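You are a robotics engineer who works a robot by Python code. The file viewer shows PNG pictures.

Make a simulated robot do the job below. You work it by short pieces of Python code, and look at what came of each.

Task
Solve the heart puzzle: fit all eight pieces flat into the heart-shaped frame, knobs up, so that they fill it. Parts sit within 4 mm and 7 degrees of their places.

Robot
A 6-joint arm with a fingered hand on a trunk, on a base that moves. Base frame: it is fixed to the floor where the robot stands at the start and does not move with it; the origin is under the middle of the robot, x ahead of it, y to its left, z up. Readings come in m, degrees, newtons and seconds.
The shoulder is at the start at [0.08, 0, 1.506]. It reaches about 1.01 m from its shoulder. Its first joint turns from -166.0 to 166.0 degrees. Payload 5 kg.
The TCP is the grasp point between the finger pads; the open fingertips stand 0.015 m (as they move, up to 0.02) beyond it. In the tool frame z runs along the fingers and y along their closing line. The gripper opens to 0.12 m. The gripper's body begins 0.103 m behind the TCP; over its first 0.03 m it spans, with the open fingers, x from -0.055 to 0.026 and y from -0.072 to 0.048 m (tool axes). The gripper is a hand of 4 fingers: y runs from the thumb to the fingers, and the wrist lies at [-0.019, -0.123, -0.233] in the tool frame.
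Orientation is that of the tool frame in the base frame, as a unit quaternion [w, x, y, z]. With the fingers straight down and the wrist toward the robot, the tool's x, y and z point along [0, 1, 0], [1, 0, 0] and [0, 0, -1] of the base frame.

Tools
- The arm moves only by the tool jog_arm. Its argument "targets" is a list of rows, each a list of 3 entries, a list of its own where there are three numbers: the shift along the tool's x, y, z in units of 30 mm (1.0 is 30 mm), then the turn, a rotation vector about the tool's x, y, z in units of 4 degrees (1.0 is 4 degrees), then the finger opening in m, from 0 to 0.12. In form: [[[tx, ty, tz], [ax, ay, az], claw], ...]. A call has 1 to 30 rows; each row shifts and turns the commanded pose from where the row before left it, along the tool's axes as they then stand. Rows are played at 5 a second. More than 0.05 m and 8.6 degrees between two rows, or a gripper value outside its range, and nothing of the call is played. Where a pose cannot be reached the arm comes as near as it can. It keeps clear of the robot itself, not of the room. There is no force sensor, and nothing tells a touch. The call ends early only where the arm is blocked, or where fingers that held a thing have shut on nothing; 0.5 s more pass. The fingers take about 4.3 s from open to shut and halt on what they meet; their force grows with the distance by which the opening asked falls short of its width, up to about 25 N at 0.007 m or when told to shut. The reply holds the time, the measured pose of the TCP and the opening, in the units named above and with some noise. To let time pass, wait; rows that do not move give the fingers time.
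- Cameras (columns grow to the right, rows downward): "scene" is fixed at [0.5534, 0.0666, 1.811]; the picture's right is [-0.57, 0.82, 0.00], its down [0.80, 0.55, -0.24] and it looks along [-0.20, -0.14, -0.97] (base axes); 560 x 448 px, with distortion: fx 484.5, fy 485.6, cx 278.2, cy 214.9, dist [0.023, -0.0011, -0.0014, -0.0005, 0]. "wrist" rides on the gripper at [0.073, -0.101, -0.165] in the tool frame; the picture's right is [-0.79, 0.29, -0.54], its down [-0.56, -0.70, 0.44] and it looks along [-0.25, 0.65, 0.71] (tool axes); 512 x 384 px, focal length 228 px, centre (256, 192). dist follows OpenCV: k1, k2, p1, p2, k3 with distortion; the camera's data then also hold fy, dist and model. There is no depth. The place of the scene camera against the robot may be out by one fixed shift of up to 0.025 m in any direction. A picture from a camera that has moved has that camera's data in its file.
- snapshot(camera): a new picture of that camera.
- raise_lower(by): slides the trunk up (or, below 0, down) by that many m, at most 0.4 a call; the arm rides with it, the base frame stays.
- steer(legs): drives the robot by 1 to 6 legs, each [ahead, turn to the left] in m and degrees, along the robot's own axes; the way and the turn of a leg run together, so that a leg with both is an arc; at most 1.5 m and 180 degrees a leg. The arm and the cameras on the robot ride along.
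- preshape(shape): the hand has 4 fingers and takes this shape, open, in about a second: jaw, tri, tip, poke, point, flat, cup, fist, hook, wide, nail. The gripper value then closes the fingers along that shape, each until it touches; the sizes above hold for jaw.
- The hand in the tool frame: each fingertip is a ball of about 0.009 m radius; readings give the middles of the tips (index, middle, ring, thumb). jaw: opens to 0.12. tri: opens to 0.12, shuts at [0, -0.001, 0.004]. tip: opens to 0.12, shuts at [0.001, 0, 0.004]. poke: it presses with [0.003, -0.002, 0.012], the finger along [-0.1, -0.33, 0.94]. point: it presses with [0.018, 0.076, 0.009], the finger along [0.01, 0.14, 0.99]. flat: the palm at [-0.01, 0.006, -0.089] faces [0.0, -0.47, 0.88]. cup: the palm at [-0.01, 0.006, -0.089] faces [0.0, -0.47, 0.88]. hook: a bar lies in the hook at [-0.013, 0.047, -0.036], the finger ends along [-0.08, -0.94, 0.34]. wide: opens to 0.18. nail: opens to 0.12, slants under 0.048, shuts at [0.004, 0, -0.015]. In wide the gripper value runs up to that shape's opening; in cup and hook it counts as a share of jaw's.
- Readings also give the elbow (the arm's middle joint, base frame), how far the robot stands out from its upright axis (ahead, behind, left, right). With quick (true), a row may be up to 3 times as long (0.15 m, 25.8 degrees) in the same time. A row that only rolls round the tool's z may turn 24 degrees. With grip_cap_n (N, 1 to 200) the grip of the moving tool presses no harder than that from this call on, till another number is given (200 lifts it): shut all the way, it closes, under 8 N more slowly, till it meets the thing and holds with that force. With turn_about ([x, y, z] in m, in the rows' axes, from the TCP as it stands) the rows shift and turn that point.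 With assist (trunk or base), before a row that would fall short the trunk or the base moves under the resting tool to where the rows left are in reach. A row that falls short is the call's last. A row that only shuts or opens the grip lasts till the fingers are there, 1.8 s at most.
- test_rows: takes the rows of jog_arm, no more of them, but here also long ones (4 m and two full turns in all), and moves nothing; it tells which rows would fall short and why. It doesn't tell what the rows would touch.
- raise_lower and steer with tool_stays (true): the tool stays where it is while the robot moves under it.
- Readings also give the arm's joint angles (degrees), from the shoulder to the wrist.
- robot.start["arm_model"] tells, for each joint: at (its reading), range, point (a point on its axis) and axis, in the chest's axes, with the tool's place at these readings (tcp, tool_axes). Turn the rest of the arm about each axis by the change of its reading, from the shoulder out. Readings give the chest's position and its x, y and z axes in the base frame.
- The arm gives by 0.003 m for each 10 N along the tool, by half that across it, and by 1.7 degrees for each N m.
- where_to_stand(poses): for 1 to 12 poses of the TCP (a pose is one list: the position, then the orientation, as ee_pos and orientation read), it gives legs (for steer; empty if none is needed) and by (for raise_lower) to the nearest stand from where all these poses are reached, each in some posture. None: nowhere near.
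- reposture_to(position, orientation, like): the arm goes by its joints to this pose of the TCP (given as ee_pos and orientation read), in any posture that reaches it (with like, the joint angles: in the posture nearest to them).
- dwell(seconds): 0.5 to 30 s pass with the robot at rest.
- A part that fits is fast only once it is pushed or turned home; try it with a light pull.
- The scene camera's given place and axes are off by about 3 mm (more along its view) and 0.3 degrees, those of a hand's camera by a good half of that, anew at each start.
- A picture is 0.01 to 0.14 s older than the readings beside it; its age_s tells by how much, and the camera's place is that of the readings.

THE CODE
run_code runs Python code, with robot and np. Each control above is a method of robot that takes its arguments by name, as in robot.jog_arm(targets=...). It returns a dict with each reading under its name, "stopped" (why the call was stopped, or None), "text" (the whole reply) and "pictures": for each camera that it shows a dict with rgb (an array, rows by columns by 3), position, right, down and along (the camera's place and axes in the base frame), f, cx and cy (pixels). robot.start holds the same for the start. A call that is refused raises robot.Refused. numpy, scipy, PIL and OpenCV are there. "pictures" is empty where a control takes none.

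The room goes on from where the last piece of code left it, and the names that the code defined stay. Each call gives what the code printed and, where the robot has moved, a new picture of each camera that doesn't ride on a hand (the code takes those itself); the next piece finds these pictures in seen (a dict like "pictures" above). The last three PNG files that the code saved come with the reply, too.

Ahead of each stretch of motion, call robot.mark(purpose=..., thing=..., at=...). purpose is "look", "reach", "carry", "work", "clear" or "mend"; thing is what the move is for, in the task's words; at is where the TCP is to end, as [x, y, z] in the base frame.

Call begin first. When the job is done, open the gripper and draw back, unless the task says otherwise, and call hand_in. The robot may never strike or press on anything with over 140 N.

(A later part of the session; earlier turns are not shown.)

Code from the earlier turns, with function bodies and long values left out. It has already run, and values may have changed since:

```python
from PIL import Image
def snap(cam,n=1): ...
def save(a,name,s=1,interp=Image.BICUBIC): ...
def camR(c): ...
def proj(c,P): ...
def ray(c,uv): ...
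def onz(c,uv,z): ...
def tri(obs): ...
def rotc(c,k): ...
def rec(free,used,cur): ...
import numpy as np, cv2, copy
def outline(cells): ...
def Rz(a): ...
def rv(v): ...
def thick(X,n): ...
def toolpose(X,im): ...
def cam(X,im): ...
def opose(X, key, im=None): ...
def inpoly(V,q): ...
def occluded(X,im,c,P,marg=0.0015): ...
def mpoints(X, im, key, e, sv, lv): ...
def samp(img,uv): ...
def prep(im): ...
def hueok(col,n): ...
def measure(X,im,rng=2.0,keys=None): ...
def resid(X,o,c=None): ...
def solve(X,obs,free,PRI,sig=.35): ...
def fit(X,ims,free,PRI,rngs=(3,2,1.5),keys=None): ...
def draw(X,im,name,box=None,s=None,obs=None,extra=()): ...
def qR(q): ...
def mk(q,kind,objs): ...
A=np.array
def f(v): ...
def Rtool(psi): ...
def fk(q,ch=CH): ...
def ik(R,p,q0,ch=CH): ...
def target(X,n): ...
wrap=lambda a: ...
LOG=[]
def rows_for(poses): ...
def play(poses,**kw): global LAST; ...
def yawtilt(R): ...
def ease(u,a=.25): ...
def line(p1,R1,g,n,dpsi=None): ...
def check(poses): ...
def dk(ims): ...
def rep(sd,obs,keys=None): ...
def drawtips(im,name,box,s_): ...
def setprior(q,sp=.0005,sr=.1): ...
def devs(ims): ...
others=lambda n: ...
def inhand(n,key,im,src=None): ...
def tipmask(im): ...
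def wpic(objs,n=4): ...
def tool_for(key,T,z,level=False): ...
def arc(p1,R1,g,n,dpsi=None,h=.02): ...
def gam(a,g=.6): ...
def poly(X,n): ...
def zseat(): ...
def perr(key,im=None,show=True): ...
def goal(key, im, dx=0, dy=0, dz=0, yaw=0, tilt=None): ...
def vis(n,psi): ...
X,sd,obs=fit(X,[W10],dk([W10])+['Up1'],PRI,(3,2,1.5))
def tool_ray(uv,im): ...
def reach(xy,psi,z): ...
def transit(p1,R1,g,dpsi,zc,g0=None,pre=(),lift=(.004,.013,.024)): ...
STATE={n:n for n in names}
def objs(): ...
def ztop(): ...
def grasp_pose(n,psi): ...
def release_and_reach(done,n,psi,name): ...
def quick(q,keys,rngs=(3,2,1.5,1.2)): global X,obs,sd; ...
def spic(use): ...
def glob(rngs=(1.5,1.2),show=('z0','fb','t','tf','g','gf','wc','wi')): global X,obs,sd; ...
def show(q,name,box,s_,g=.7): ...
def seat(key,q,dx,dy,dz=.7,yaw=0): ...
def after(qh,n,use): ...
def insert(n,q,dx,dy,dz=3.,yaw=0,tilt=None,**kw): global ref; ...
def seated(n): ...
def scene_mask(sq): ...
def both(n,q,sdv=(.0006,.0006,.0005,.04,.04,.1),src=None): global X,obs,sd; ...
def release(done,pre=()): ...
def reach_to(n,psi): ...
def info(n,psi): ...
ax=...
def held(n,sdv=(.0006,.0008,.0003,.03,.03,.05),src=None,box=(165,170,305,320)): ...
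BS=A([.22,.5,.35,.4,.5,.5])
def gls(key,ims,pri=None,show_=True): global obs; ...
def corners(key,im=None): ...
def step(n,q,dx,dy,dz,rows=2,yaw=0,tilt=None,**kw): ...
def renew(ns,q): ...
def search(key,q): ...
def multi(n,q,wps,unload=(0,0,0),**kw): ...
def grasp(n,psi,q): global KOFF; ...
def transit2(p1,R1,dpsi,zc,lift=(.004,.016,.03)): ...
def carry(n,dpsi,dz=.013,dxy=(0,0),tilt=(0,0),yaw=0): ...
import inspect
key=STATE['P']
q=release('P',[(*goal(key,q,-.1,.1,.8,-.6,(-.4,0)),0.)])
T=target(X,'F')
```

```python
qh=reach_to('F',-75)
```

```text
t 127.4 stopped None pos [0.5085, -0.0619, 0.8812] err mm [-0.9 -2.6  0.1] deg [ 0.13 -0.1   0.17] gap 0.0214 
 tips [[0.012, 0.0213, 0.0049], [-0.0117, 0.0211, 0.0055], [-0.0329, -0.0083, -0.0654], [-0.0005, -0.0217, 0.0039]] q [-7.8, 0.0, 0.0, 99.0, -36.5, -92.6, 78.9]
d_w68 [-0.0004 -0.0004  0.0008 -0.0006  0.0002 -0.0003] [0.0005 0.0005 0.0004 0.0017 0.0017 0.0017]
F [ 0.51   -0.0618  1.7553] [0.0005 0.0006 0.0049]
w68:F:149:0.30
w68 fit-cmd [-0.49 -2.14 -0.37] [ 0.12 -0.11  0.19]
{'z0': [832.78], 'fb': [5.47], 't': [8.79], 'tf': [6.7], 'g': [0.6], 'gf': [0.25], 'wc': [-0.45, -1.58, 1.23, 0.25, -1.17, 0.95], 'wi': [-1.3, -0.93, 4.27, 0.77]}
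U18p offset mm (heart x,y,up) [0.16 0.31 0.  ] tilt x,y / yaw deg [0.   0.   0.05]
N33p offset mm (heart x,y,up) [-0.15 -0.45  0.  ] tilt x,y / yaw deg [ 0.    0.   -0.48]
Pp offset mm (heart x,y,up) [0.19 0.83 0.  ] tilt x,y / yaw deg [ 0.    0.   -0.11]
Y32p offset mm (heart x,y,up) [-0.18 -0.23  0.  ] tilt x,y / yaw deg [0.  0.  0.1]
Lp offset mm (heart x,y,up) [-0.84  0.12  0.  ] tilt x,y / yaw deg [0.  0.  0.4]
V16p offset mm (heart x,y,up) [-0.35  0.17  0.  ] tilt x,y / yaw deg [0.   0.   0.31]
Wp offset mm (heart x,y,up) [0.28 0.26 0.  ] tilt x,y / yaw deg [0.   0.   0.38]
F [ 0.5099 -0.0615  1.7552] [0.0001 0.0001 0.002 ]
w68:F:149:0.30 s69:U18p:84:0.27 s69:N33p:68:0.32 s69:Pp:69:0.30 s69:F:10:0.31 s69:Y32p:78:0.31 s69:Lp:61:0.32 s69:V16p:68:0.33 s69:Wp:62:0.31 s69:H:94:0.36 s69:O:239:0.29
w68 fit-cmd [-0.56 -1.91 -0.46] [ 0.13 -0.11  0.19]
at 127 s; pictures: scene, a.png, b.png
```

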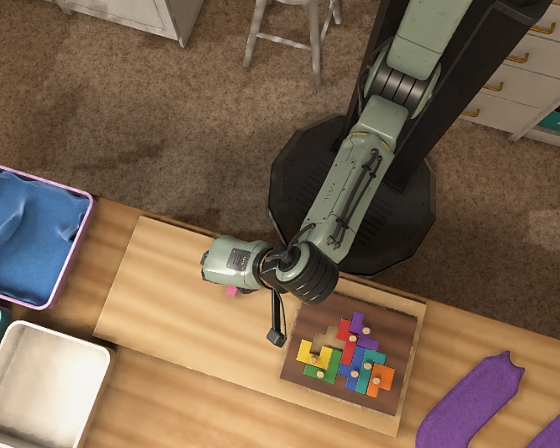

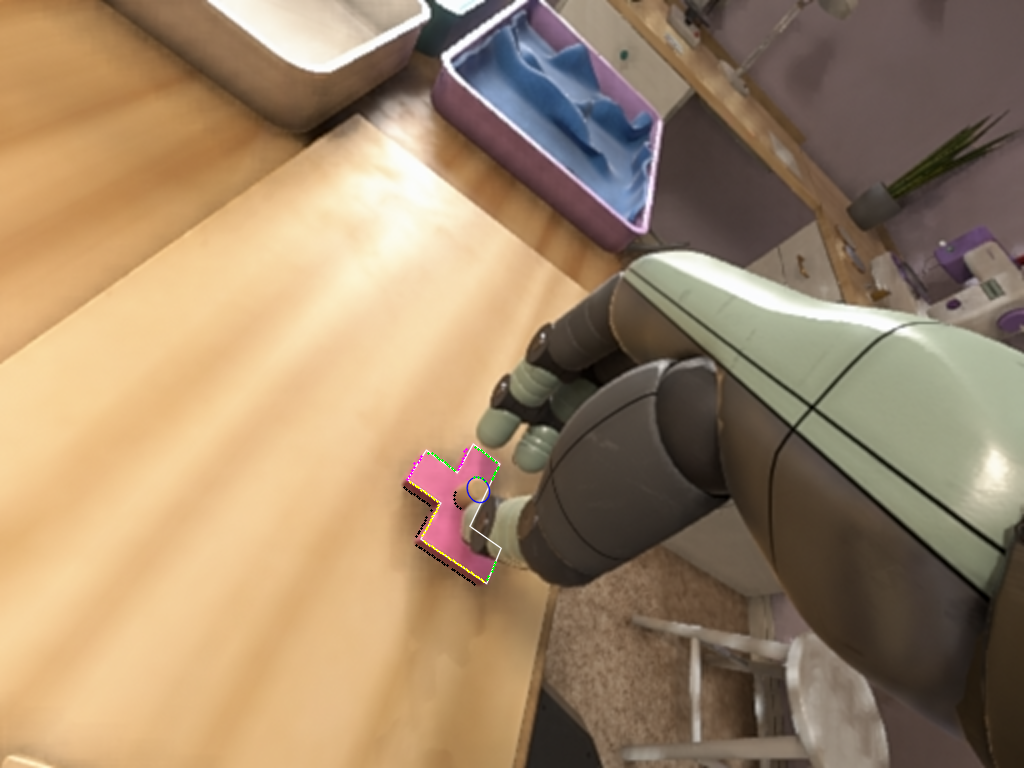

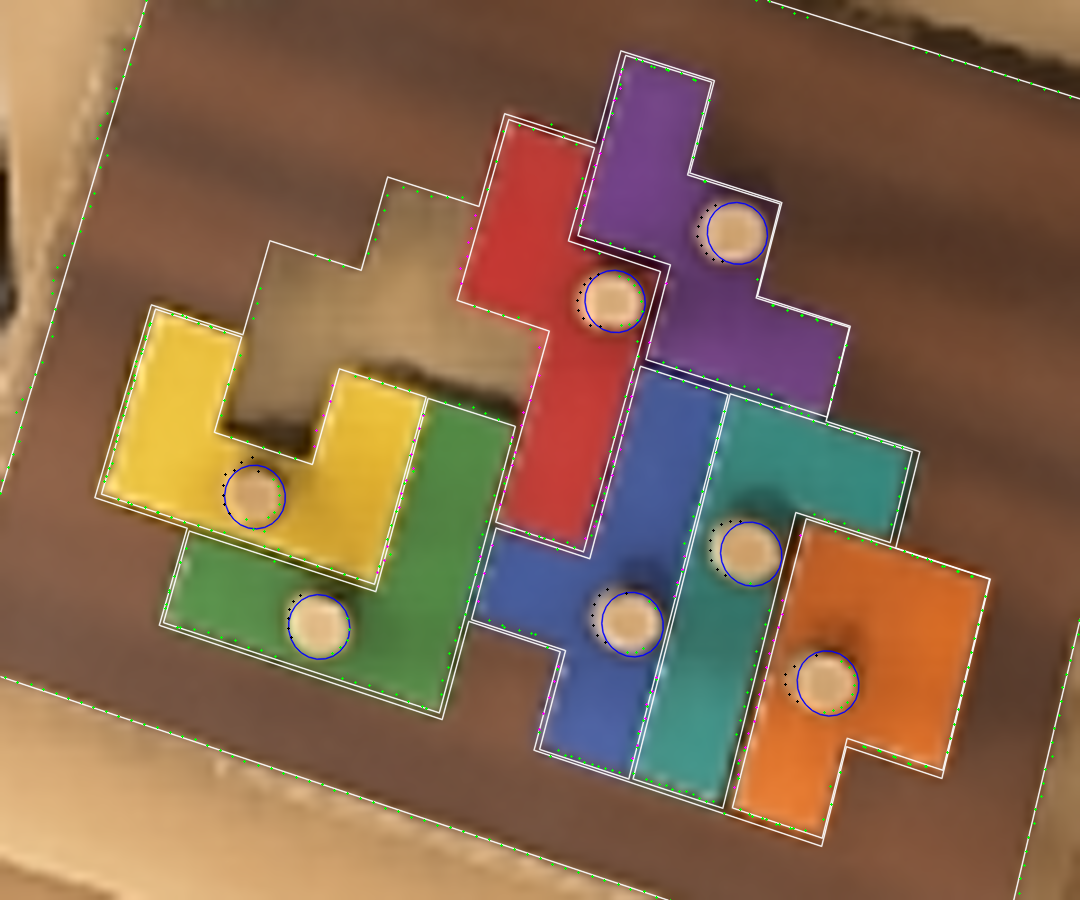

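```python
qg=grasp('F',-75,qh)
```

```text
t 130.2 stopped None pos [0.5102, -0.0568, 0.8587] err mm [0.4 0.9 1.9] deg [ 0.03 -0.23  0.17] gap 0.0005 
 tips [[0.0118, 0.0076, 0.0035], [-0.011, 0.012, 0.0052], [-0.0336, -0.0079, -0.0738], [-0.0007, -0.0111, 0.0041]] q [-8.3, 0.1, 0.0, 94.9, -36.6, -89.7, 81.5]
d_w70 [-0.0003  0.0004  0.0009 -0.0009 -0.001  -0.0006] [0.0005 0.0005 0.0005 0.0017 0.0017 0.0017]
Fb [ 0.5098 -0.0616  1.749 ] [0.0006 0.0006 0.0075]
w70:Fb:86:0.35
w70 fit-cmd [0.72 0.48 1.18] [ 0.07 -0.17  0.21]
{'z0': [832.79], 'fb': [5.47], 't': [8.79], 'tf': [6.7], 'g': [0.6], 'gf': [0.26], 'wc': [-0.45, -1.59, 1.21, 0.24, -1.15, 0.98], 'wi': [-1.26, -0.89, 4.31, 0.8]}
U18p offset mm (heart x,y,up) [0.16 0.31 0.  ] tilt x,y / yaw deg [0.   0.   0.05]
N33p offset mm (heart x,y,up) [-0.15 -0.45  0.  ] tilt x,y / yaw deg [ 0.    0.   -0.47]
Pp offset mm (heart x,y,up) [0.2  0.83 0.  ] tilt x,y / yaw deg [ 0.    0.   -0.11]
Y32p offset mm (heart x,y,up) [-0.18 -0.23  0.  ] tilt x,y / yaw deg [0.  0.  0.1]
Lp offset mm (heart x,y,up) [-0.84  0.13  0.  ] tilt x,y / yaw deg [0.   0.   0.41]
V16p offset mm (heart x,y,up) [-0.35  0.17  0.  ] tilt x,y / yaw deg [0.   0.   0.31]
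Wp offset mm (heart x,y,up) [0.28 0.26 0.  ] tilt x,y / yaw deg [0.   0.   0.38]
moved on closing [ 0.23 -0.1  -0.42]
in hand [-0.0015  0.0041  0.0164  0.      0.      1.4823] U was [-0.0001  0.0012  0.0159  0.0217 -0.015   1.8582] [-0.0002, 0.001, 1.5056]
at 130 s; pictures: scene, a.png
```

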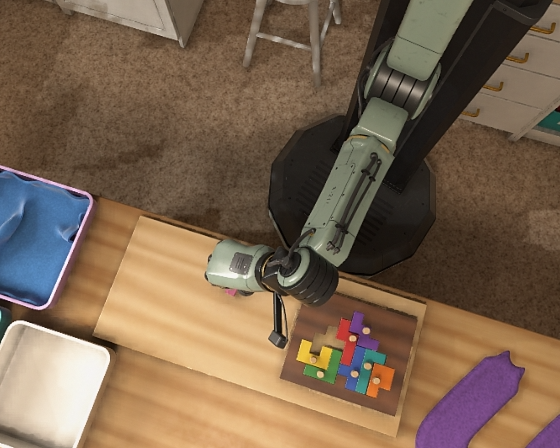

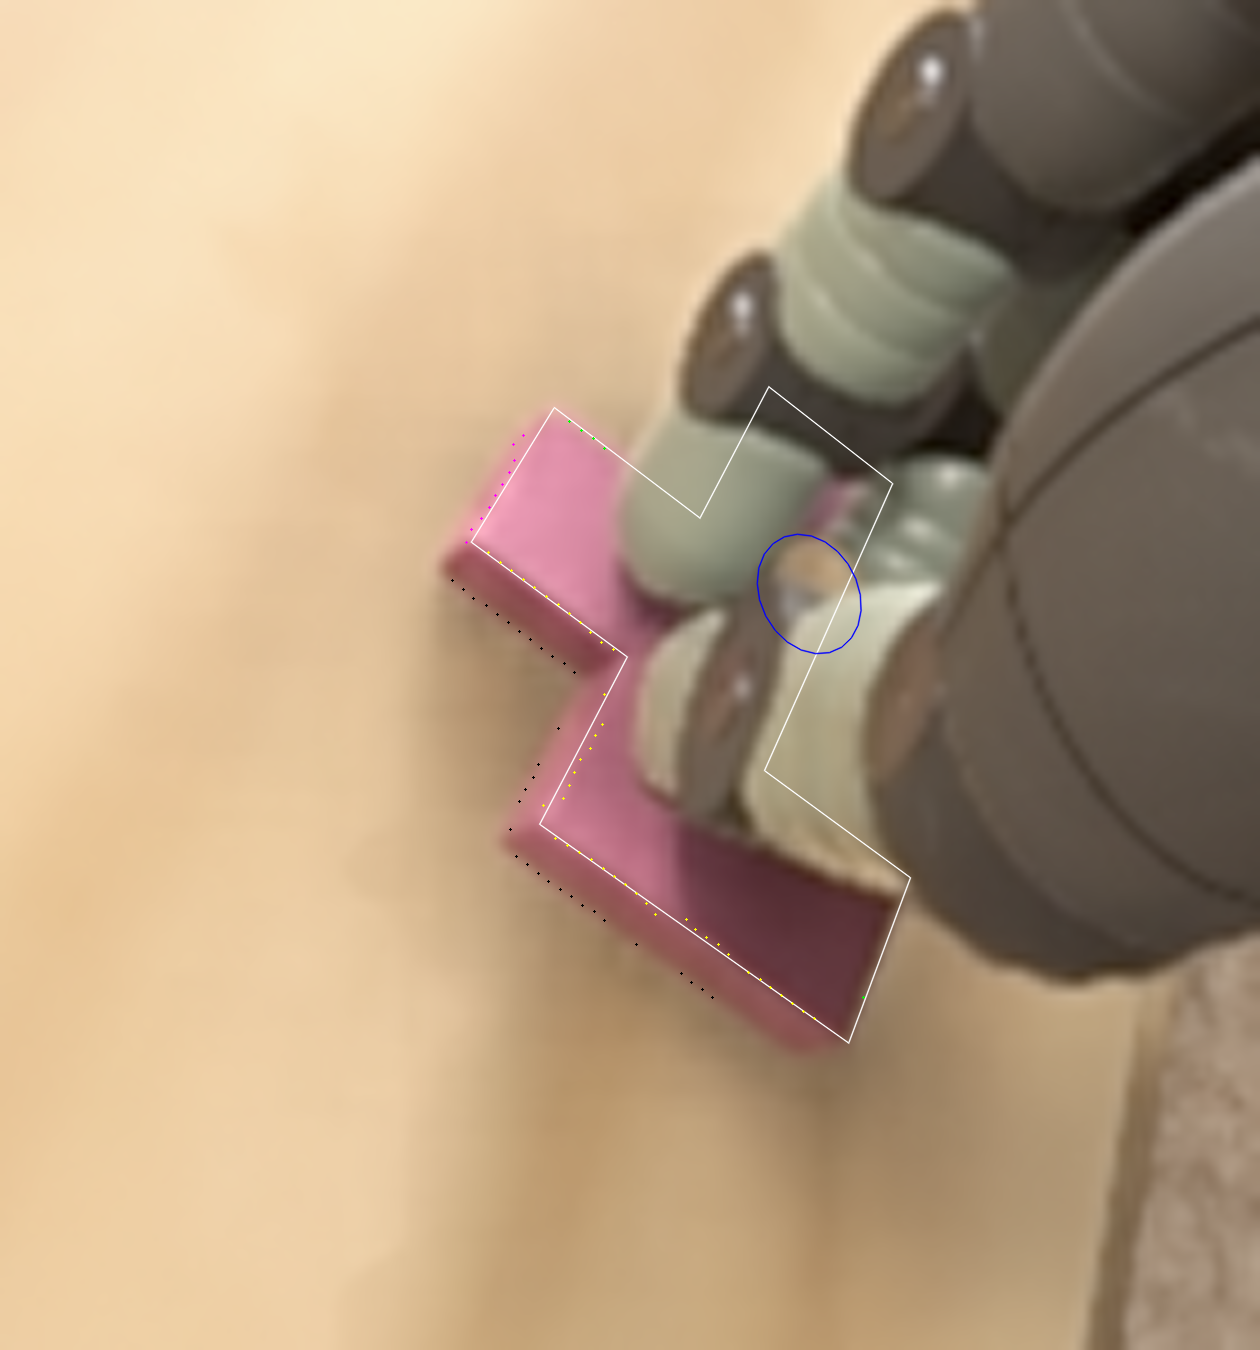

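```python
for n in 'UVYNWLPF':
    print(n,X.get(n+'h'),[ (k,X[k].round(4).tolist()) for k in X if k.startswith(n+'h') and k!=n+'h'][:1])
prev=None
for i,(c,r) in enumerate(LOG):
    if c['g']==0 and prev is not None and prev>0:
        for j in (i,i+1):
            if j<len(LOG):
                c2,r2=LOG[j];print(r2['clock'],((A(r2['ee_pos'])-c2['p'])*1e3).round(1),r2['ee_pos'][2],r2['finger_gap'],[r2['fingertips'][k] for k in (0,1,3)],r2['chest position'])
    prev=c['g']
```

```text
U None [('Uh0', [-0.0, 0.0018, 0.0159, 0.0, 0.0, 1.8618])]
V [-0.0012  0.0012  0.0165  0.      0.      0.3582] [('Vh1_', [-0.0007, 0.0014, 0.0165, 0.0059, -0.0038, 0.3303])]
Y [-0.0008  0.0022  0.0166  0.      0.      1.4813] [('Yh4_', [-0.0008, 0.0017, 0.0166, -0.0212, 0.0353, 1.4461])]
N [ 0.0001  0.0029  0.0162  0.      0.     -0.4092] [('Nh8_', [0.0, 0.003, 0.0163, 0.0592, -0.0235, -0.3935])]
W [0.0006 0.003  0.0165 0.     0.     0.8465] [('Wh19_', [0.0013, 0.0022, 0.0166, -0.0093, 0.0137, 0.609])]
L [-0.0001  0.0017  0.016   0.      0.      1.7732] [('Lh28_', [-0.0003, 0.0014, 0.0161, 0.012, -0.0122, 1.7798])]
P [ 0.0007  0.0027  0.0164  0.      0.     -1.1001] [('Ph34_', [0.0007, 0.0027, 0.0164, -0.001, 0.0125, -1.1096])]
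F [-0.0015  0.0041  0.0164  0.      0.      1.4823] []
8.7 [-0.2 -0.9  1. ] 0.8582 0.0004 [[0.0112, 0.0076, 0.0042], [-0.0115, 0.0082, 0.005], [-0.0008, -0.0126, 0.0041]] [0.0, -0.0008, 1.5049]
10.0 [0.2 0.4 2.6] 0.8898 0.0003 [[0.0112, 0.0076, 0.0042], [-0.0115, 0.0082, 0.005], [-0.0008, -0.0126, 0.0041]] [0.0, -0.0008, 1.5049]
28.2 [-1.2 -0.8  2.6] 0.8583 0.0012 [[0.0116, 0.0052, 0.0054], [-0.0111, 0.0093, 0.005], [-0.0005, -0.0135, 0.003]] [-0.0003, -0.0007, 1.5049]
31.2 [ 0.2 -1.2  0.7] 0.8762 0.0 [[0.0122, 0.0067, 0.0047], [-0.0111, 0.0093, 0.005], [0.001, -0.0119, 0.0034]] [-0.0001, -0.0007, 1.5049]
41.5 [-1.  -1.4  0.8] 0.8572 0.0 [[0.0124, 0.0056, 0.0049], [-0.0104, 0.0089, 0.0047], [0.001, -0.0115, 0.0037]] [-0.0002, -0.0007, 1.5049]
47.8 [-0.3 -0.3 -1.6] 0.8731 0.0 [[0.0112, 0.0075, 0.0049], [-0.0104, 0.0089, 0.0047], [0.001, -0.0115, 0.0037]] [0.0001, -0.0006, 1.5049]
57.9 [-1.4 -1.1  1.1] 0.8566 0.0025 [[0.0105, 0.0104, 0.0043], [-0.0117, 0.009, 0.0042], [0.0001, -0.0104, 0.0036]] [-0.0005, -0.0007, 1.5049]
61.6 [-0.3 -0.  -0.4] 0.8754 0.0026 [[0.0111, 0.0087, 0.0046], [-0.0117, 0.009, 0.0042], [0.0001, -0.0104, 0.0036]] [0.0, -0.0007, 1.505]
77.0 [-0.5 -1.7  1.6] 0.8578 0.0 [[0.0119, 0.0082, 0.0052], [-0.0107, 0.0088, 0.0039], [-0.0001, -0.0113, 0.0036]] [-0.0005, 0.0, 1.5056]
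81.1 [-0.5  0.3 -0.7] 0.8763 0.0002 [[0.0121, 0.0087, 0.0055], [-0.012, 0.0077, 0.0038], [-0.0008, -0.0099, 0.0032]] [0.0002, 0.0001, 1.5052]
97.1 [-0.9 -2.1  1.1] 0.8567 0.0022 [[0.0105, 0.0079, 0.0051], [-0.0112, 0.0087, 0.0043], [0.0013, -0.0127, 0.0032]] [0.0004, 0.0012, 1.5052]
103.6 [ 0.3 -1.3 -0.5] 0.877 0.0005 [[0.0105, 0.0079, 0.0051], [-0.0107, 0.0083, 0.0054], [0.0001, -0.0116, 0.0029]] [0.0009, 0.0013, 1.5052]
115.9 [-0.8 -2.   3.1] 0.8585 0.002 [[0.0116, 0.0113, 0.005], [-0.0109, 0.0085, 0.005], [0.0002, -0.0108, 0.0041]] [0.0003, 0.0001, 1.5063]
120.1 [-0.8 -2.6  1. ] 0.8783 0.0019 [[0.0116, 0.0113, 0.005], [-0.0109, 0.0085, 0.005], [-0.0006, -0.0112, 0.0027]] [0.0008, 0.0003, 1.5063]
130.2 [0.4 0.9 1.9] 0.8587 0.0005 [[0.0118, 0.0076, 0.0035], [-0.011, 0.012, 0.0052], [-0.0007, -0.0111, 0.0041]] [-0.0002, 0.001, 1.5056]
at 130 s; pictures: none, as the robot has not moved
```

```python
X['Fh'][:2]=[-.0011,.0033]
q=carry('F',186,dz=.0152,dxy=(-.0004,.0004),tilt=(5,4))
```

```text
t 136.6 stopped None pos [0.5047, 0.1491, 0.8783] err mm [-0.6 -0.1 -1. ] deg [-0.12  0.12 -0.17] gap 0.0 
 tips [[0.0113, 0.007, 0.005], [-0.0117, 0.0109, 0.005], [-0.0327, -0.005, -0.0768], [-0.0008, -0.0115, 0.0038]] q [-7.2, 18.7, 0.0, 75.1, 32.2, -105.7, -97.4]
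search yaw 4.0 851
d_w71 [-0.0003 -0.0003  0.0002  0.0015  0.     -0.0013] [0.0001 0.0001 0.0001 0.0012 0.0012 0.0008]
Fh37_ [-0.0015  0.003   0.0163  0.0158 -0.0089  1.5028] [0.0003 0.0002 0.0003 0.0154 0.0157 0.0107]
w71:U18p:71:0.38 w71:N33p:22:0.63 w71:Fh37_:93:0.63 w71:V16p:30:0.26 w71:Wp:75:0.44 w71:H:52:0.44 w71:O:136:0.13
w71 fit-cmd [ 0.33 -1.   -0.63] [ 0.02  0.07 -0.05]
Fh37_ offset mm (heart x,y,up) [-1.6  -0.13 15.18] tilt x,y / yaw deg [4.52 4.77 1.18]
[-0.0014  0.0035  0.0162  0.0141 -0.039   1.4912] [0.0002 0.0002 0.0003 0.0149 0.0139 0.007 ]
[('w71', 2, 5, 5, 0.38), ('w71', 3, 1, 9, 1.25), ('w71', 3, 2, 11, -0.13), ('w71', 4, 1, 10, 0.22), ('w71', 4, 2, 10, -0.67), ('w71', 5, 1, 12, 1.34), ('w71', 5, 2, 25, -0.34), ('w71', 6, 0, 6, -0.29)]
Fh37_ offset mm (heart x,y,up) [-1.1  -0.6  15.15] tilt x,y / yaw deg [2.79 4.56 0.57]
    [-0.5, -2.5] [-1.27 -0.26 13.28]
    [-1.5, -2.5] [-1.2  -0.5  14.86]
    [-1.5, -1.5] [-1.36 -0.52 15.84]
    [-2.5, -1.5] [-1.3  -0.74 17.33]
    [-2.5, -2.5] [-1.14 -0.72 16.35]
    [-3.5, -2.5] [-1.08 -0.96 17.93]
    [-3.5, -4.5] [-0.77 -0.91 16.03]
    [-2.5, -4.5] [-0.83 -0.69 14.55]
    [-2.5, -3.5] [-0.99 -0.71 15.52]
    [-0.5, -3.5] [-1.12 -0.24 12.36]
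[0.0002, 0.0009, 1.5056] [0.0002, 0.0, 1.0]
at 137 s; pictures: scene, a.png, c.png
```

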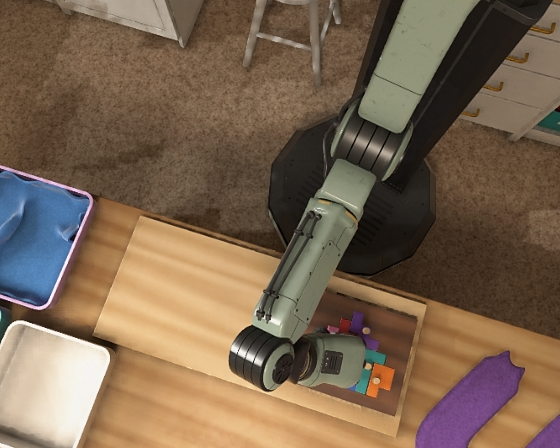

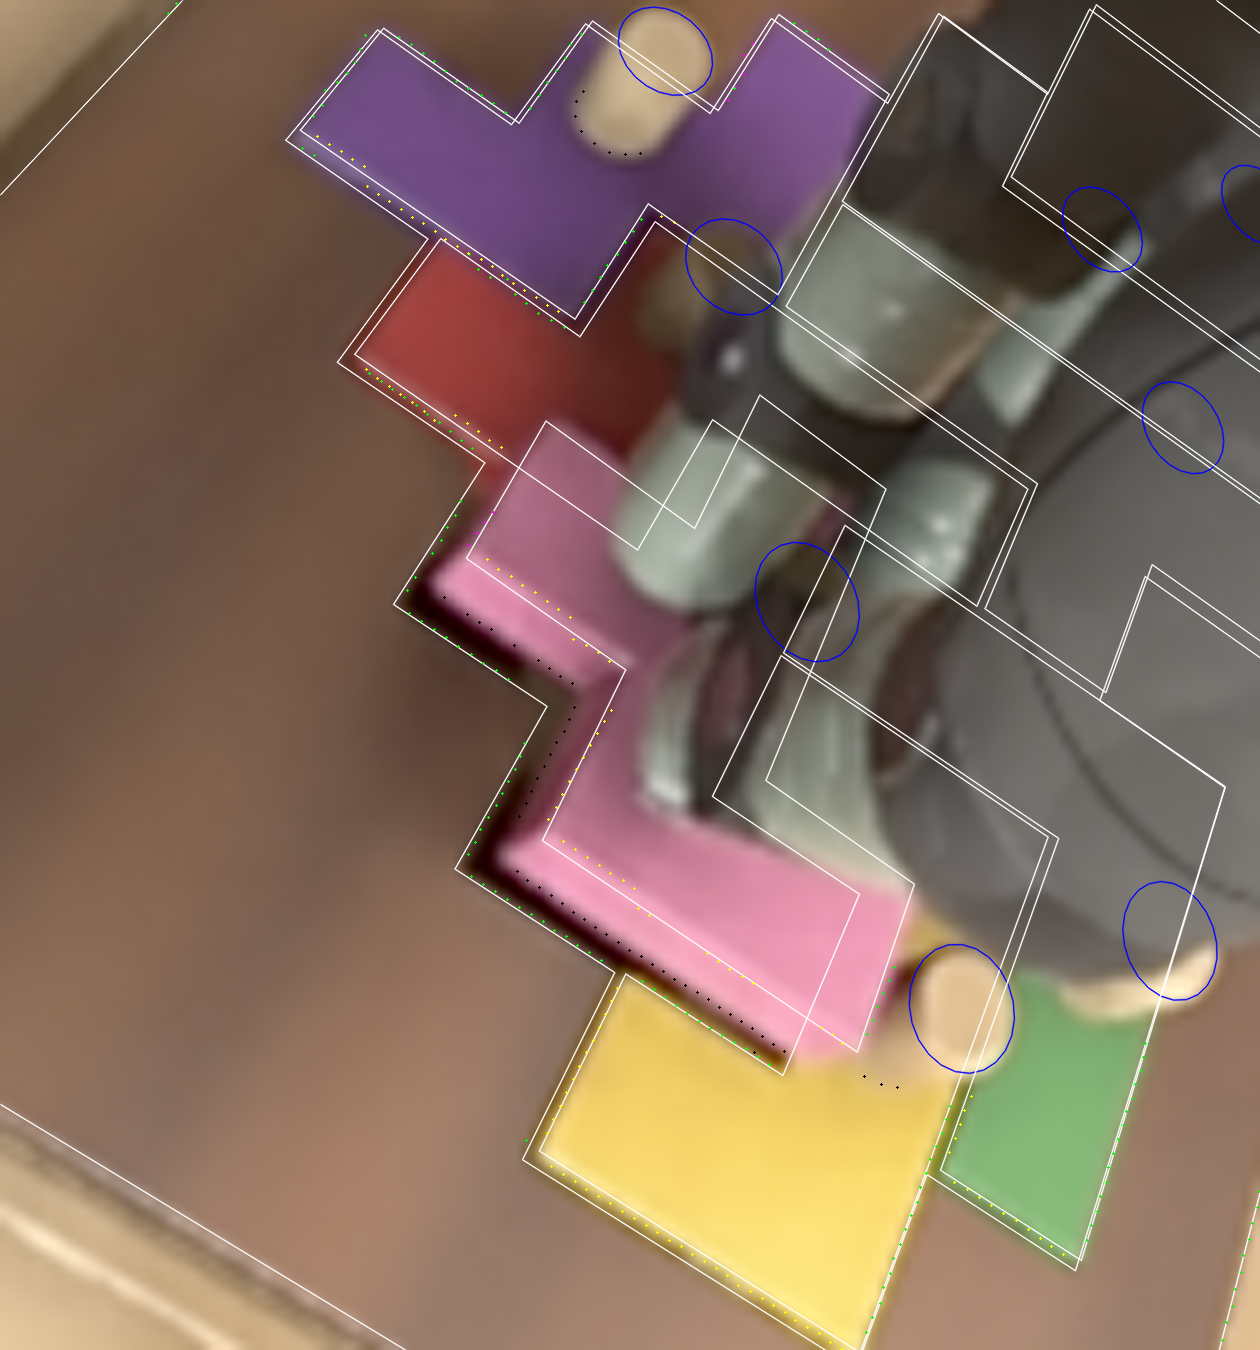

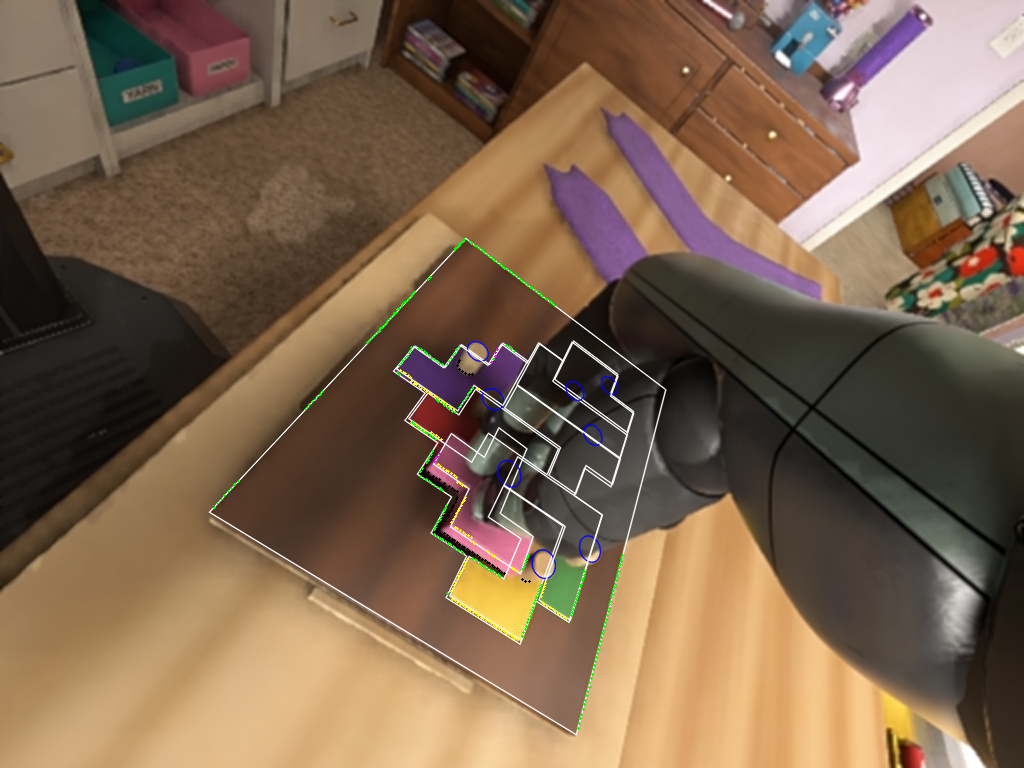

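```python
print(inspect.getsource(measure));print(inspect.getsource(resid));print(BS);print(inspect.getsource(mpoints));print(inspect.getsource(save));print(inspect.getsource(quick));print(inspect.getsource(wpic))
key=STATE['F']
def wire(im,key,box=(205,208,275,295),s=10,Z=None,lines=True):
    Z=Z or X
    x0,y0,x1,y1=box;I=cv2.resize(np.clip(im['rgb'][y0:y1,x0:x1],0,255).astype(np.uint8),None,fx=s,fy=s,interpolation=cv2.INTER_CUBIC)
    if lines:
        V=poly(Z,key[0]);E=np.arange(len(V))
        for l,c in ((0,(255,255,255)),(1,(0,255,255))):
            uv=proj(cam(Z,im),mpoints(Z,im,key,E,E*0.,E*0.+l));cv2.polylines(I,[np.round(((uv-[x0,y0])*s-.5)*16).astype(np.int32)],True,c,1,cv2.LINE_AA,4)
    return I
from PIL import Image
Image.fromarray(np.vstack([np.hstack([wire(qg,'Fb',s=8),wire(q,key,s=8)]),np.hstack([wire(qg,'Fb',s=8,lines=False),wire(q,key,s=8,lines=False)])])).save('a.png')
```

```text
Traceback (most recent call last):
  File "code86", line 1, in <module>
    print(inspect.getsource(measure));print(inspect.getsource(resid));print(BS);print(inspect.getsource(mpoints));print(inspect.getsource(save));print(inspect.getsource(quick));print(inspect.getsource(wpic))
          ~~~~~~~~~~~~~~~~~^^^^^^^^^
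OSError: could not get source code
at 137 s; pictures: none, as the robot has not moved
```

```python
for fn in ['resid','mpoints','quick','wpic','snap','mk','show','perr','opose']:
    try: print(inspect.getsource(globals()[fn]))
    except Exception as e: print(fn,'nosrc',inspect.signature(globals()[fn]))
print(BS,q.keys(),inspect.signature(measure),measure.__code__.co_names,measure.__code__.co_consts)
key=STATE['F']
def wire(im,key,box=(205,208,275,295),s=10,Z=None,lines=True):
    Z=Z or X
    x0,y0,x1,y1=box;I=cv2.resize(np.clip(im['rgb'][y0:y1,x0:x1],0,255).astype(np.uint8),None,fx=s,fy=s,interpolation=cv2.INTER_CUBIC)
    if lines:
        V=poly(Z,key[0]);E=np.arange(len(V))
        for l,c in ((0,(255,255,255)),(1,(0,255,255))):
            uv=proj(cam(Z,im),mpoints(Z,im,key,E,E*0.,E*0.+l));cv2.polylines(I,[np.round(((uv-[x0,y0])*s-.5)*16).astype(np.int32)],True,c,1,cv2.LINE_AA,4)
    return I
from PIL import Image
Image.fromarray(np.vstack([np.hstack([wire(qg,'Fb',s=8),wire(q,key,s=8)]),np.hstack([wire(qg,'Fb',s=8,lines=False),wire(q,key,s=8,lines=False)])])).save('a.png')
```

```text
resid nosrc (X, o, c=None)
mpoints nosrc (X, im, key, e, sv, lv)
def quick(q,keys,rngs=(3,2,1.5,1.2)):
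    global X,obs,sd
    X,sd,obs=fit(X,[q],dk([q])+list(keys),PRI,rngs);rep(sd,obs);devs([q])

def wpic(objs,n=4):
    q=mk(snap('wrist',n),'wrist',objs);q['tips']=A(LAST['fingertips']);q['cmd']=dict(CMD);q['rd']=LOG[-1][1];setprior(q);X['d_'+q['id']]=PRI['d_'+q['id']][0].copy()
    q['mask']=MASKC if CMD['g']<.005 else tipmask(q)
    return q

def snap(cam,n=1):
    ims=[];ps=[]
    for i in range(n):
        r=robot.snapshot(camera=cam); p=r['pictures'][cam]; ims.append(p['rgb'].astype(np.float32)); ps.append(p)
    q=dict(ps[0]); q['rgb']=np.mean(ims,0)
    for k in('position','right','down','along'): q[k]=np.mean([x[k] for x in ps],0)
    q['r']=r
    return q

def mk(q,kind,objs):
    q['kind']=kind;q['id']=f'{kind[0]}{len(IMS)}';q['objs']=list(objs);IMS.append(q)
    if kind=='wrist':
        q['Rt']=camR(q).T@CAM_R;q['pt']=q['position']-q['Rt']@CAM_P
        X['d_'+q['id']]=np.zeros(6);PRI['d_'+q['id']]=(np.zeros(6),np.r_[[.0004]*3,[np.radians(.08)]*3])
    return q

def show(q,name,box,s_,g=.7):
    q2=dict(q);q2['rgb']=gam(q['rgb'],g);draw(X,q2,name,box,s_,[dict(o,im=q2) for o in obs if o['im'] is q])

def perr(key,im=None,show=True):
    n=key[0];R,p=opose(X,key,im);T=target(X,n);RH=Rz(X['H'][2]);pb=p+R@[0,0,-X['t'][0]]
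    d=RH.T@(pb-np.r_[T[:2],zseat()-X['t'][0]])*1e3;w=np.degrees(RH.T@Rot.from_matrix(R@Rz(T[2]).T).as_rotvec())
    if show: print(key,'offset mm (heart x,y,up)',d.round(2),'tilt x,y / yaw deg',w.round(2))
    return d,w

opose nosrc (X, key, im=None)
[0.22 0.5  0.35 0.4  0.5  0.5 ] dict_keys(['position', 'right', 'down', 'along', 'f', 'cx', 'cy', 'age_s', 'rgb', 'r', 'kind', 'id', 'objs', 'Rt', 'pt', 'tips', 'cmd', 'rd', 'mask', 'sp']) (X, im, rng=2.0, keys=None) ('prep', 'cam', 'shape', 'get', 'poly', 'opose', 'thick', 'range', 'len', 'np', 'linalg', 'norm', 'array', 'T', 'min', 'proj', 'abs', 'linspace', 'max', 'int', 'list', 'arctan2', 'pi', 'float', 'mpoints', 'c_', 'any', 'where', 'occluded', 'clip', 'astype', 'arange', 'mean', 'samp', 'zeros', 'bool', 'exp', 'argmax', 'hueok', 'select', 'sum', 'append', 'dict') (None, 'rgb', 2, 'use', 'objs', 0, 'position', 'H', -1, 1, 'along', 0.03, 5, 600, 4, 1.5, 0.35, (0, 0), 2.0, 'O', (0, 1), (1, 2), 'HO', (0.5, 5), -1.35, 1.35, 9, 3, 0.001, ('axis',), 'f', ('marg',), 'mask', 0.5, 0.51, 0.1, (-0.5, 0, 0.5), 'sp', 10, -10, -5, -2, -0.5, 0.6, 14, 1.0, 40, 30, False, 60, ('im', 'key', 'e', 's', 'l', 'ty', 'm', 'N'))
at 137 s; pictures: a.png
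```

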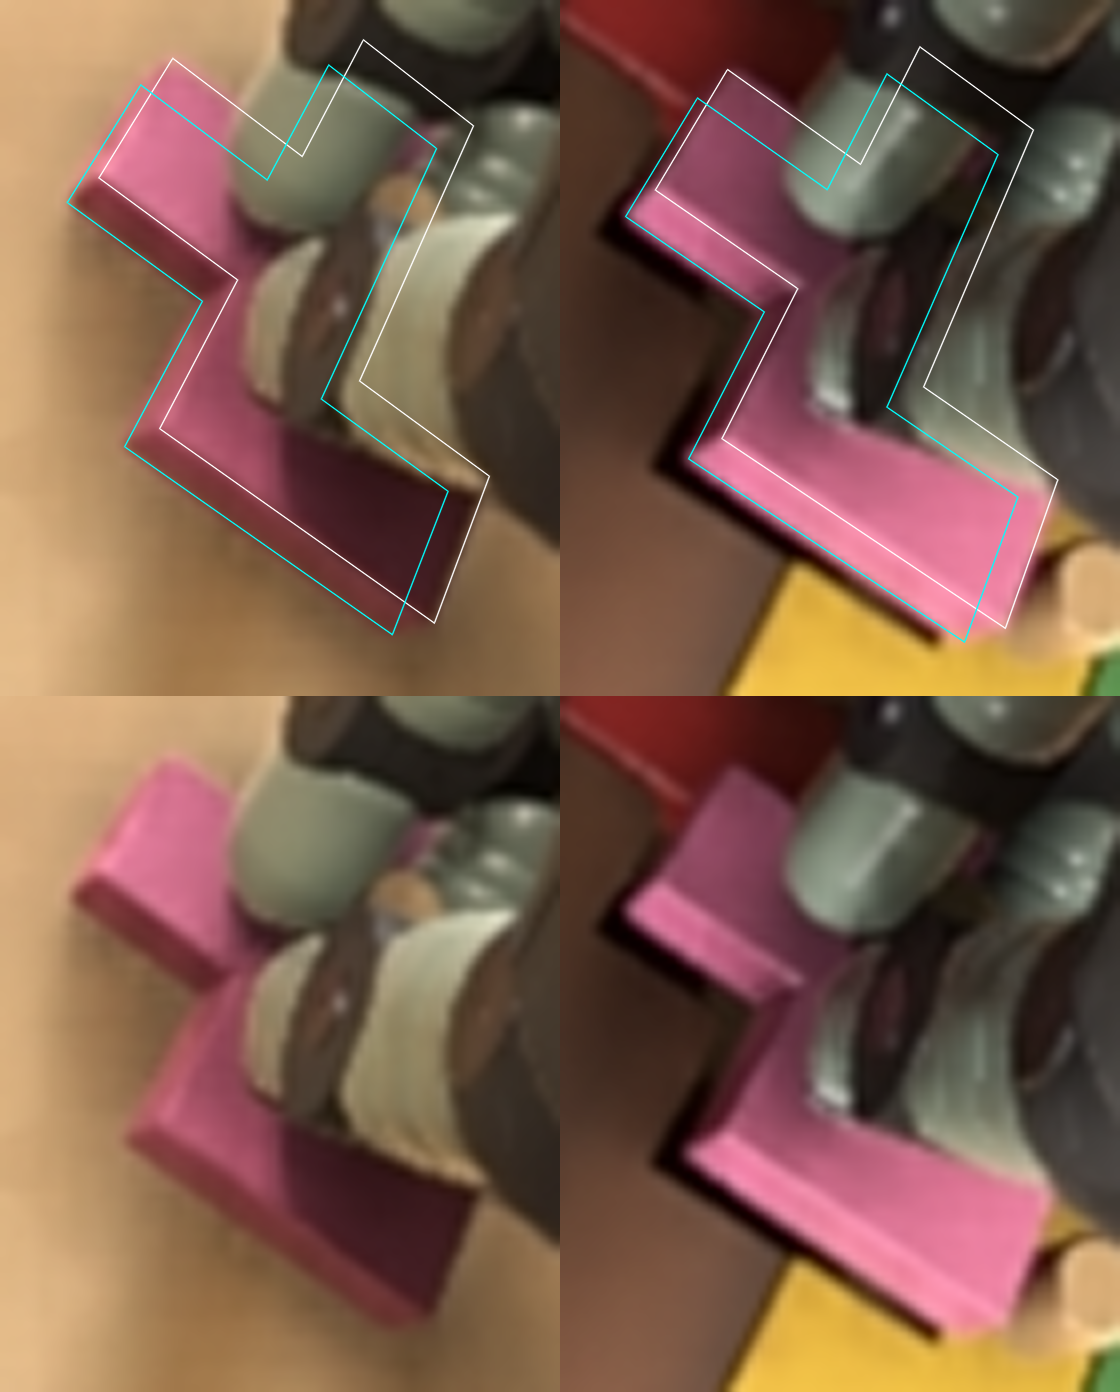

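```python
from scipy.ndimage import map_coordinates, gaussian_filter1d
def eprof(Z,im,key,e,l,s0,s1,n=12):
    s=np.linspace(s0,s1,n);E=np.full(n,e);c=cam(Z,im);uv=proj(c,mpoints(Z,im,key,E,s,E*0.+l));d=uv[-1]-uv[0];d/=np.linalg.norm(d);N=A([d[1],-d[0]])
    # outward: test with polygon
    V=poly(Z,key[0]);EE=np.arange(len(V));pv=proj(c,mpoints(Z,im,key,EE,EE*0.,EE*0.+l)).astype(np.float32)
    if cv2.pointPolygonTest(pv,tuple(map(float,uv.mean(0)+N*.5)),False)>0:N=-N
    t=np.arange(-3.5,3.51,.1);P=uv[:,None]+t[None,:,None]*N-.5
    pr=np.stack([map_coordinates(im['rgb'][...,k],[P[...,1],P[...,0]],order=3) for k in range(3)],-1).mean(0)
    return t,pr,uv.mean(0),N
def epos(t,pr,rng=1.8):
    g=np.linalg.norm(gaussian_filter1d(pr,4,axis=0,order=1,mode='nearest'),axis=1);k=abs(t)<=rng;i=np.argmax(np.where(k,g,0))
    return t[i]+.05*(g[i-1]-g[i+1])/(g[i-1]-2*g[i]+g[i+1]) if abs(t[i])<rng-.05 else np.nan,g[i]*10
SEG=[(1,0,.6,.88),(2,1,.55,.88),(3,1,.15,.5),(3,1,.5,.85),(4,1,.15,.5),(4,1,.5,.85),(5,1,.08,.35),(5,1,.35,.62),(5,1,.62,.88),(6,0,.2,.5),(6,0,.5,.8)]
for im,k in ((qg,'Fb'),(qg,'F'),(q,key)):
    print(k,[(e,l,*np.round(epos(*eprof(X,im,k,e,l,a,b)[:2]),2).tolist()) for e,l,a,b in SEG])
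import matplotlib;matplotlib.use('Agg');import matplotlib.pyplot as plt
fig,ax=plt.subplots(3,4,figsize=(14,9))
for a_,(e,l,a,b) in zip(ax.flat,SEG):
    for im,k,st in ((q,key,'-'),(qg,'Fb',':')):
        t,pr,_,_=eprof(X,im,k,e,l,a,b)
        for j,c in enumerate('rgb'):a_.plot(t,pr[:,j],c+st)
    a_.set_title(str((e,l,a,b)));a_.grid()
plt.tight_layout();plt.savefig('a.png',dpi=85)
```

```text
Fb [(1, 0, -0.17, 19.18), (2, 1, -0.27, 23.87), (3, 1, 0.02, 30.94), (3, 1, 0.04, 29.87), (4, 1, 0.49, 24.7), (4, 1, 0.38, 18.45), (5, 1, 0.22, 30.35), (5, 1, 0.29, 20.09), (5, 1, 0.33, 20.12), (6, 0, -0.1, 56.77), (6, 0, -0.08, 66.14)]
F [(1, 0, 0.1, 19.07), (2, 1, -0.05, 27.57), (3, 1, -0.27, 30.7), (3, 1, -0.21, 29.88), (4, 1, 0.83, 24.93), (4, 1, 0.77, 17.63), (5, 1, 0.07, 29.53), (5, 1, 0.22, 20.01), (5, 1, 0.34, 19.7), (6, 0, -0.48, 56.6), (6, 0, -0.41, 66.17)]
Fh37_ [(1, 0, 0.8, 54.14), (2, 1, -0.74, 87.04), (3, 1, 0.46, 126.05), (3, 1, 0.33, 97.9), (4, 1, 0.7, 23.04), (4, 1, nan, 59.79), (5, 1, 0.72, 142.56), (5, 1, 0.71, 140.03), (5, 1, 0.6, 127.52), (6, 0, 0.35, 113.17), (6, 0, 0.52, 61.44)]
Traceback (most recent call last):
  File "code88", line 16, in <module>
    import matplotlib;matplotlib.use('Agg');import matplotlib.pyplot as plt
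    ^^^^^^^^^^^^^^^^^
ModuleNotFoundError: No module named 'matplotlib'
at 137 s; pictures: none, as the robot has not moved
```

```python
from scipy.optimize import least_squares
def plots(im,k,SEG,name='a.png',Z=None):
    Z=Z or X;T=[]
    for e,l,a,b in SEG:
        t,pr,_,_=eprof(Z,im,k,e,l,a,b);I=np.full((270,290,3),255,np.uint8)
        for x in range(-3,4):cv2.line(I,(145+40*x,0),(145+40*x,269),(0,0,0) if x==0 else (220,220,220))
        for j,c in enumerate(((255,0,0),(0,160,0),(0,0,255))):cv2.polylines(I,[np.c_[145+40*t,262-pr[:,j]].astype(np.int32)],False,c,2)
        cv2.putText(I,str((e,l,a,b)),(5,15),0,.5,(0,0,0));T.append(I)
    while len(T)%4:T.append(T[0]*0)
    Image.fromarray(np.vstack([np.hstack(T[i:i+4]) for i in range(0,len(T),4)])).save(name)
def sfit(im,key,SEG,mu,s0,pr=True):
    Z=dict(X);x=np.r_[X[key],.2]
    for it in range(3):
        Z[key]=x[:-1];M=[]
        for e,l,a,b in SEG:
            t,p_,c,N=eprof(Z,im,key,e,l,a,b);d,g=epos(t,p_)
            if np.isfinite(d) and g>12:M.append((e,l,a,b,c+d*N,N))
        def f(v):
            Z[key]=v[:-1];r=[]
            for e,l,a,b,m,N in M:
                s=np.linspace(a,b,12);E=np.full(12,e);r.append(((m-proj(cam(Z,im),mpoints(Z,im,key,E,s,E*0.+l)).mean(0))@N-v[-1])/.3)
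            return np.r_[r,(v[:-1]-mu)/s0,(v[-1]-.1)/.3]
        S=least_squares(f,x,x_scale=np.r_[s0,.3],loss='soft_l1',f_scale=1.5);x=S.x
    if pr:print(x.round(4),np.sqrt(np.diag(np.linalg.inv(S.jac.T@S.jac))).round(4),[(m[0],round(float(r)*.3,2)) for m,r in zip(M,S.fun)])
    return x[:-1]
plots(q,key,SEG)
print(X['F'],X['Fb'])
xb=sfit(qg,'Fb',SEG,X['Fb'].copy(),A([.002,.002,.05]))
X['Fb2']=xb;inhand('F','Fhg',qg,'Fb2');print(X['Fhg'])
for st in (.005,.015,.04):
    X['Fht']=sfit(q,key,SEG,X['Fhg'].copy(),A([.0008,.0008,.0003,st,st,.1]));perr('Fht',q)
X['Fht']=sfit(q,key,SEG,X['Fhg'].copy(),A([.0008,.0008,.0003,.015,.015,.1]));corners('Fht',q)
Image.fromarray(wire(q,'Fht',s=12)).save('b.png')
```

```text
[ 0.5099 -0.0615  1.7551] [ 0.5102 -0.0616  1.7478]
[ 0.5102 -0.0614  1.7402  0.0248] [0.0002 0.0002 0.0073 0.1131] [(1, -0.19), (2, -0.37), (3, -0.02), (3, -0.05), (4, 0.31), (4, 0.16), (5, -0.0), (5, -0.02), (5, -0.05), (6, 0.07), (6, 0.06)]
[-0.0014  0.0039  0.0164  0.      0.      1.4747]
[-0.0029  0.003   0.0164 -0.0005  0.0009  1.5048  0.1486] [0.0003 0.0002 0.0003 0.005  0.005  0.0086 0.1515] [(1, 0.6), (2, 0.02), (3, 0.2), (3, -0.0), (4, -1.49), (5, 0.17), (5, 0.1), (5, -0.04), (6, -0.32), (6, -0.04)]
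Fht offset mm (heart x,y,up) [-1.25 -1.25 14.92] tilt x,y / yaw deg [5.16 3.88 1.23]
[-0.003   0.003   0.0164 -0.0034  0.0087  1.5095  0.1639] [0.0003 0.0003 0.0003 0.0146 0.016  0.0119 0.1522] [(1, 0.55), (2, 0.04), (3, 0.19), (3, -0.01), (4, -1.42), (5, 0.15), (5, 0.1), (5, -0.03), (6, -0.32), (6, -0.02)]
Fht offset mm (heart x,y,up) [-1.22 -1.21 14.93] tilt x,y / yaw deg [5.63 3.73 1.48]
[-0.0036  0.003   0.0164 -0.0013  0.0542  1.5329  0.2317] [0.0005 0.0004 0.0003 0.0322 0.0378 0.0206 0.1538] [(1, 0.34), (2, 0.12), (3, 0.14), (3, -0.06), (4, -1.02), (5, 0.11), (5, 0.11), (5, 0.02), (6, -0.33), (6, 0.11)]
Fht offset mm (heart x,y,up) [-1.27 -0.93 15.02] tilt x,y / yaw deg [8.27 3.95 2.75]
[-0.003   0.003   0.0164 -0.0034  0.0087  1.5095  0.1639] [0.0003 0.0003 0.0003 0.0146 0.016  0.0119 0.1522] [(1, 0.55), (2, 0.04), (3, 0.19), (3, -0.01), (4, -1.42), (5, 0.15), (5, 0.1), (5, -0.03), (6, -0.32), (6, -0.02)]
    [-0.5, -2.5] [-1.5  -0.41 13.99]
    [-1.5, -2.5] [-1.46 -0.99 15.26]
    [-1.5, -1.5] [-1.91 -1.09 17.24]
    [-2.5, -1.5] [-1.86 -1.64 18.43]
    [-2.5, -2.5] [-1.41 -1.53 16.46]
    [-3.5, -2.5] [-1.36 -2.11 17.73]
    [-3.5, -4.5] [-0.48 -1.91 13.9 ]
    [-2.5, -4.5] [-0.53 -1.37 12.7 ]
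    [-2.5, -3.5] [-0.98 -1.47 14.68]
    [-0.5, -3.5] [-1.08 -0.31 12.13]
at 137 s; pictures: a.png, b.png
```

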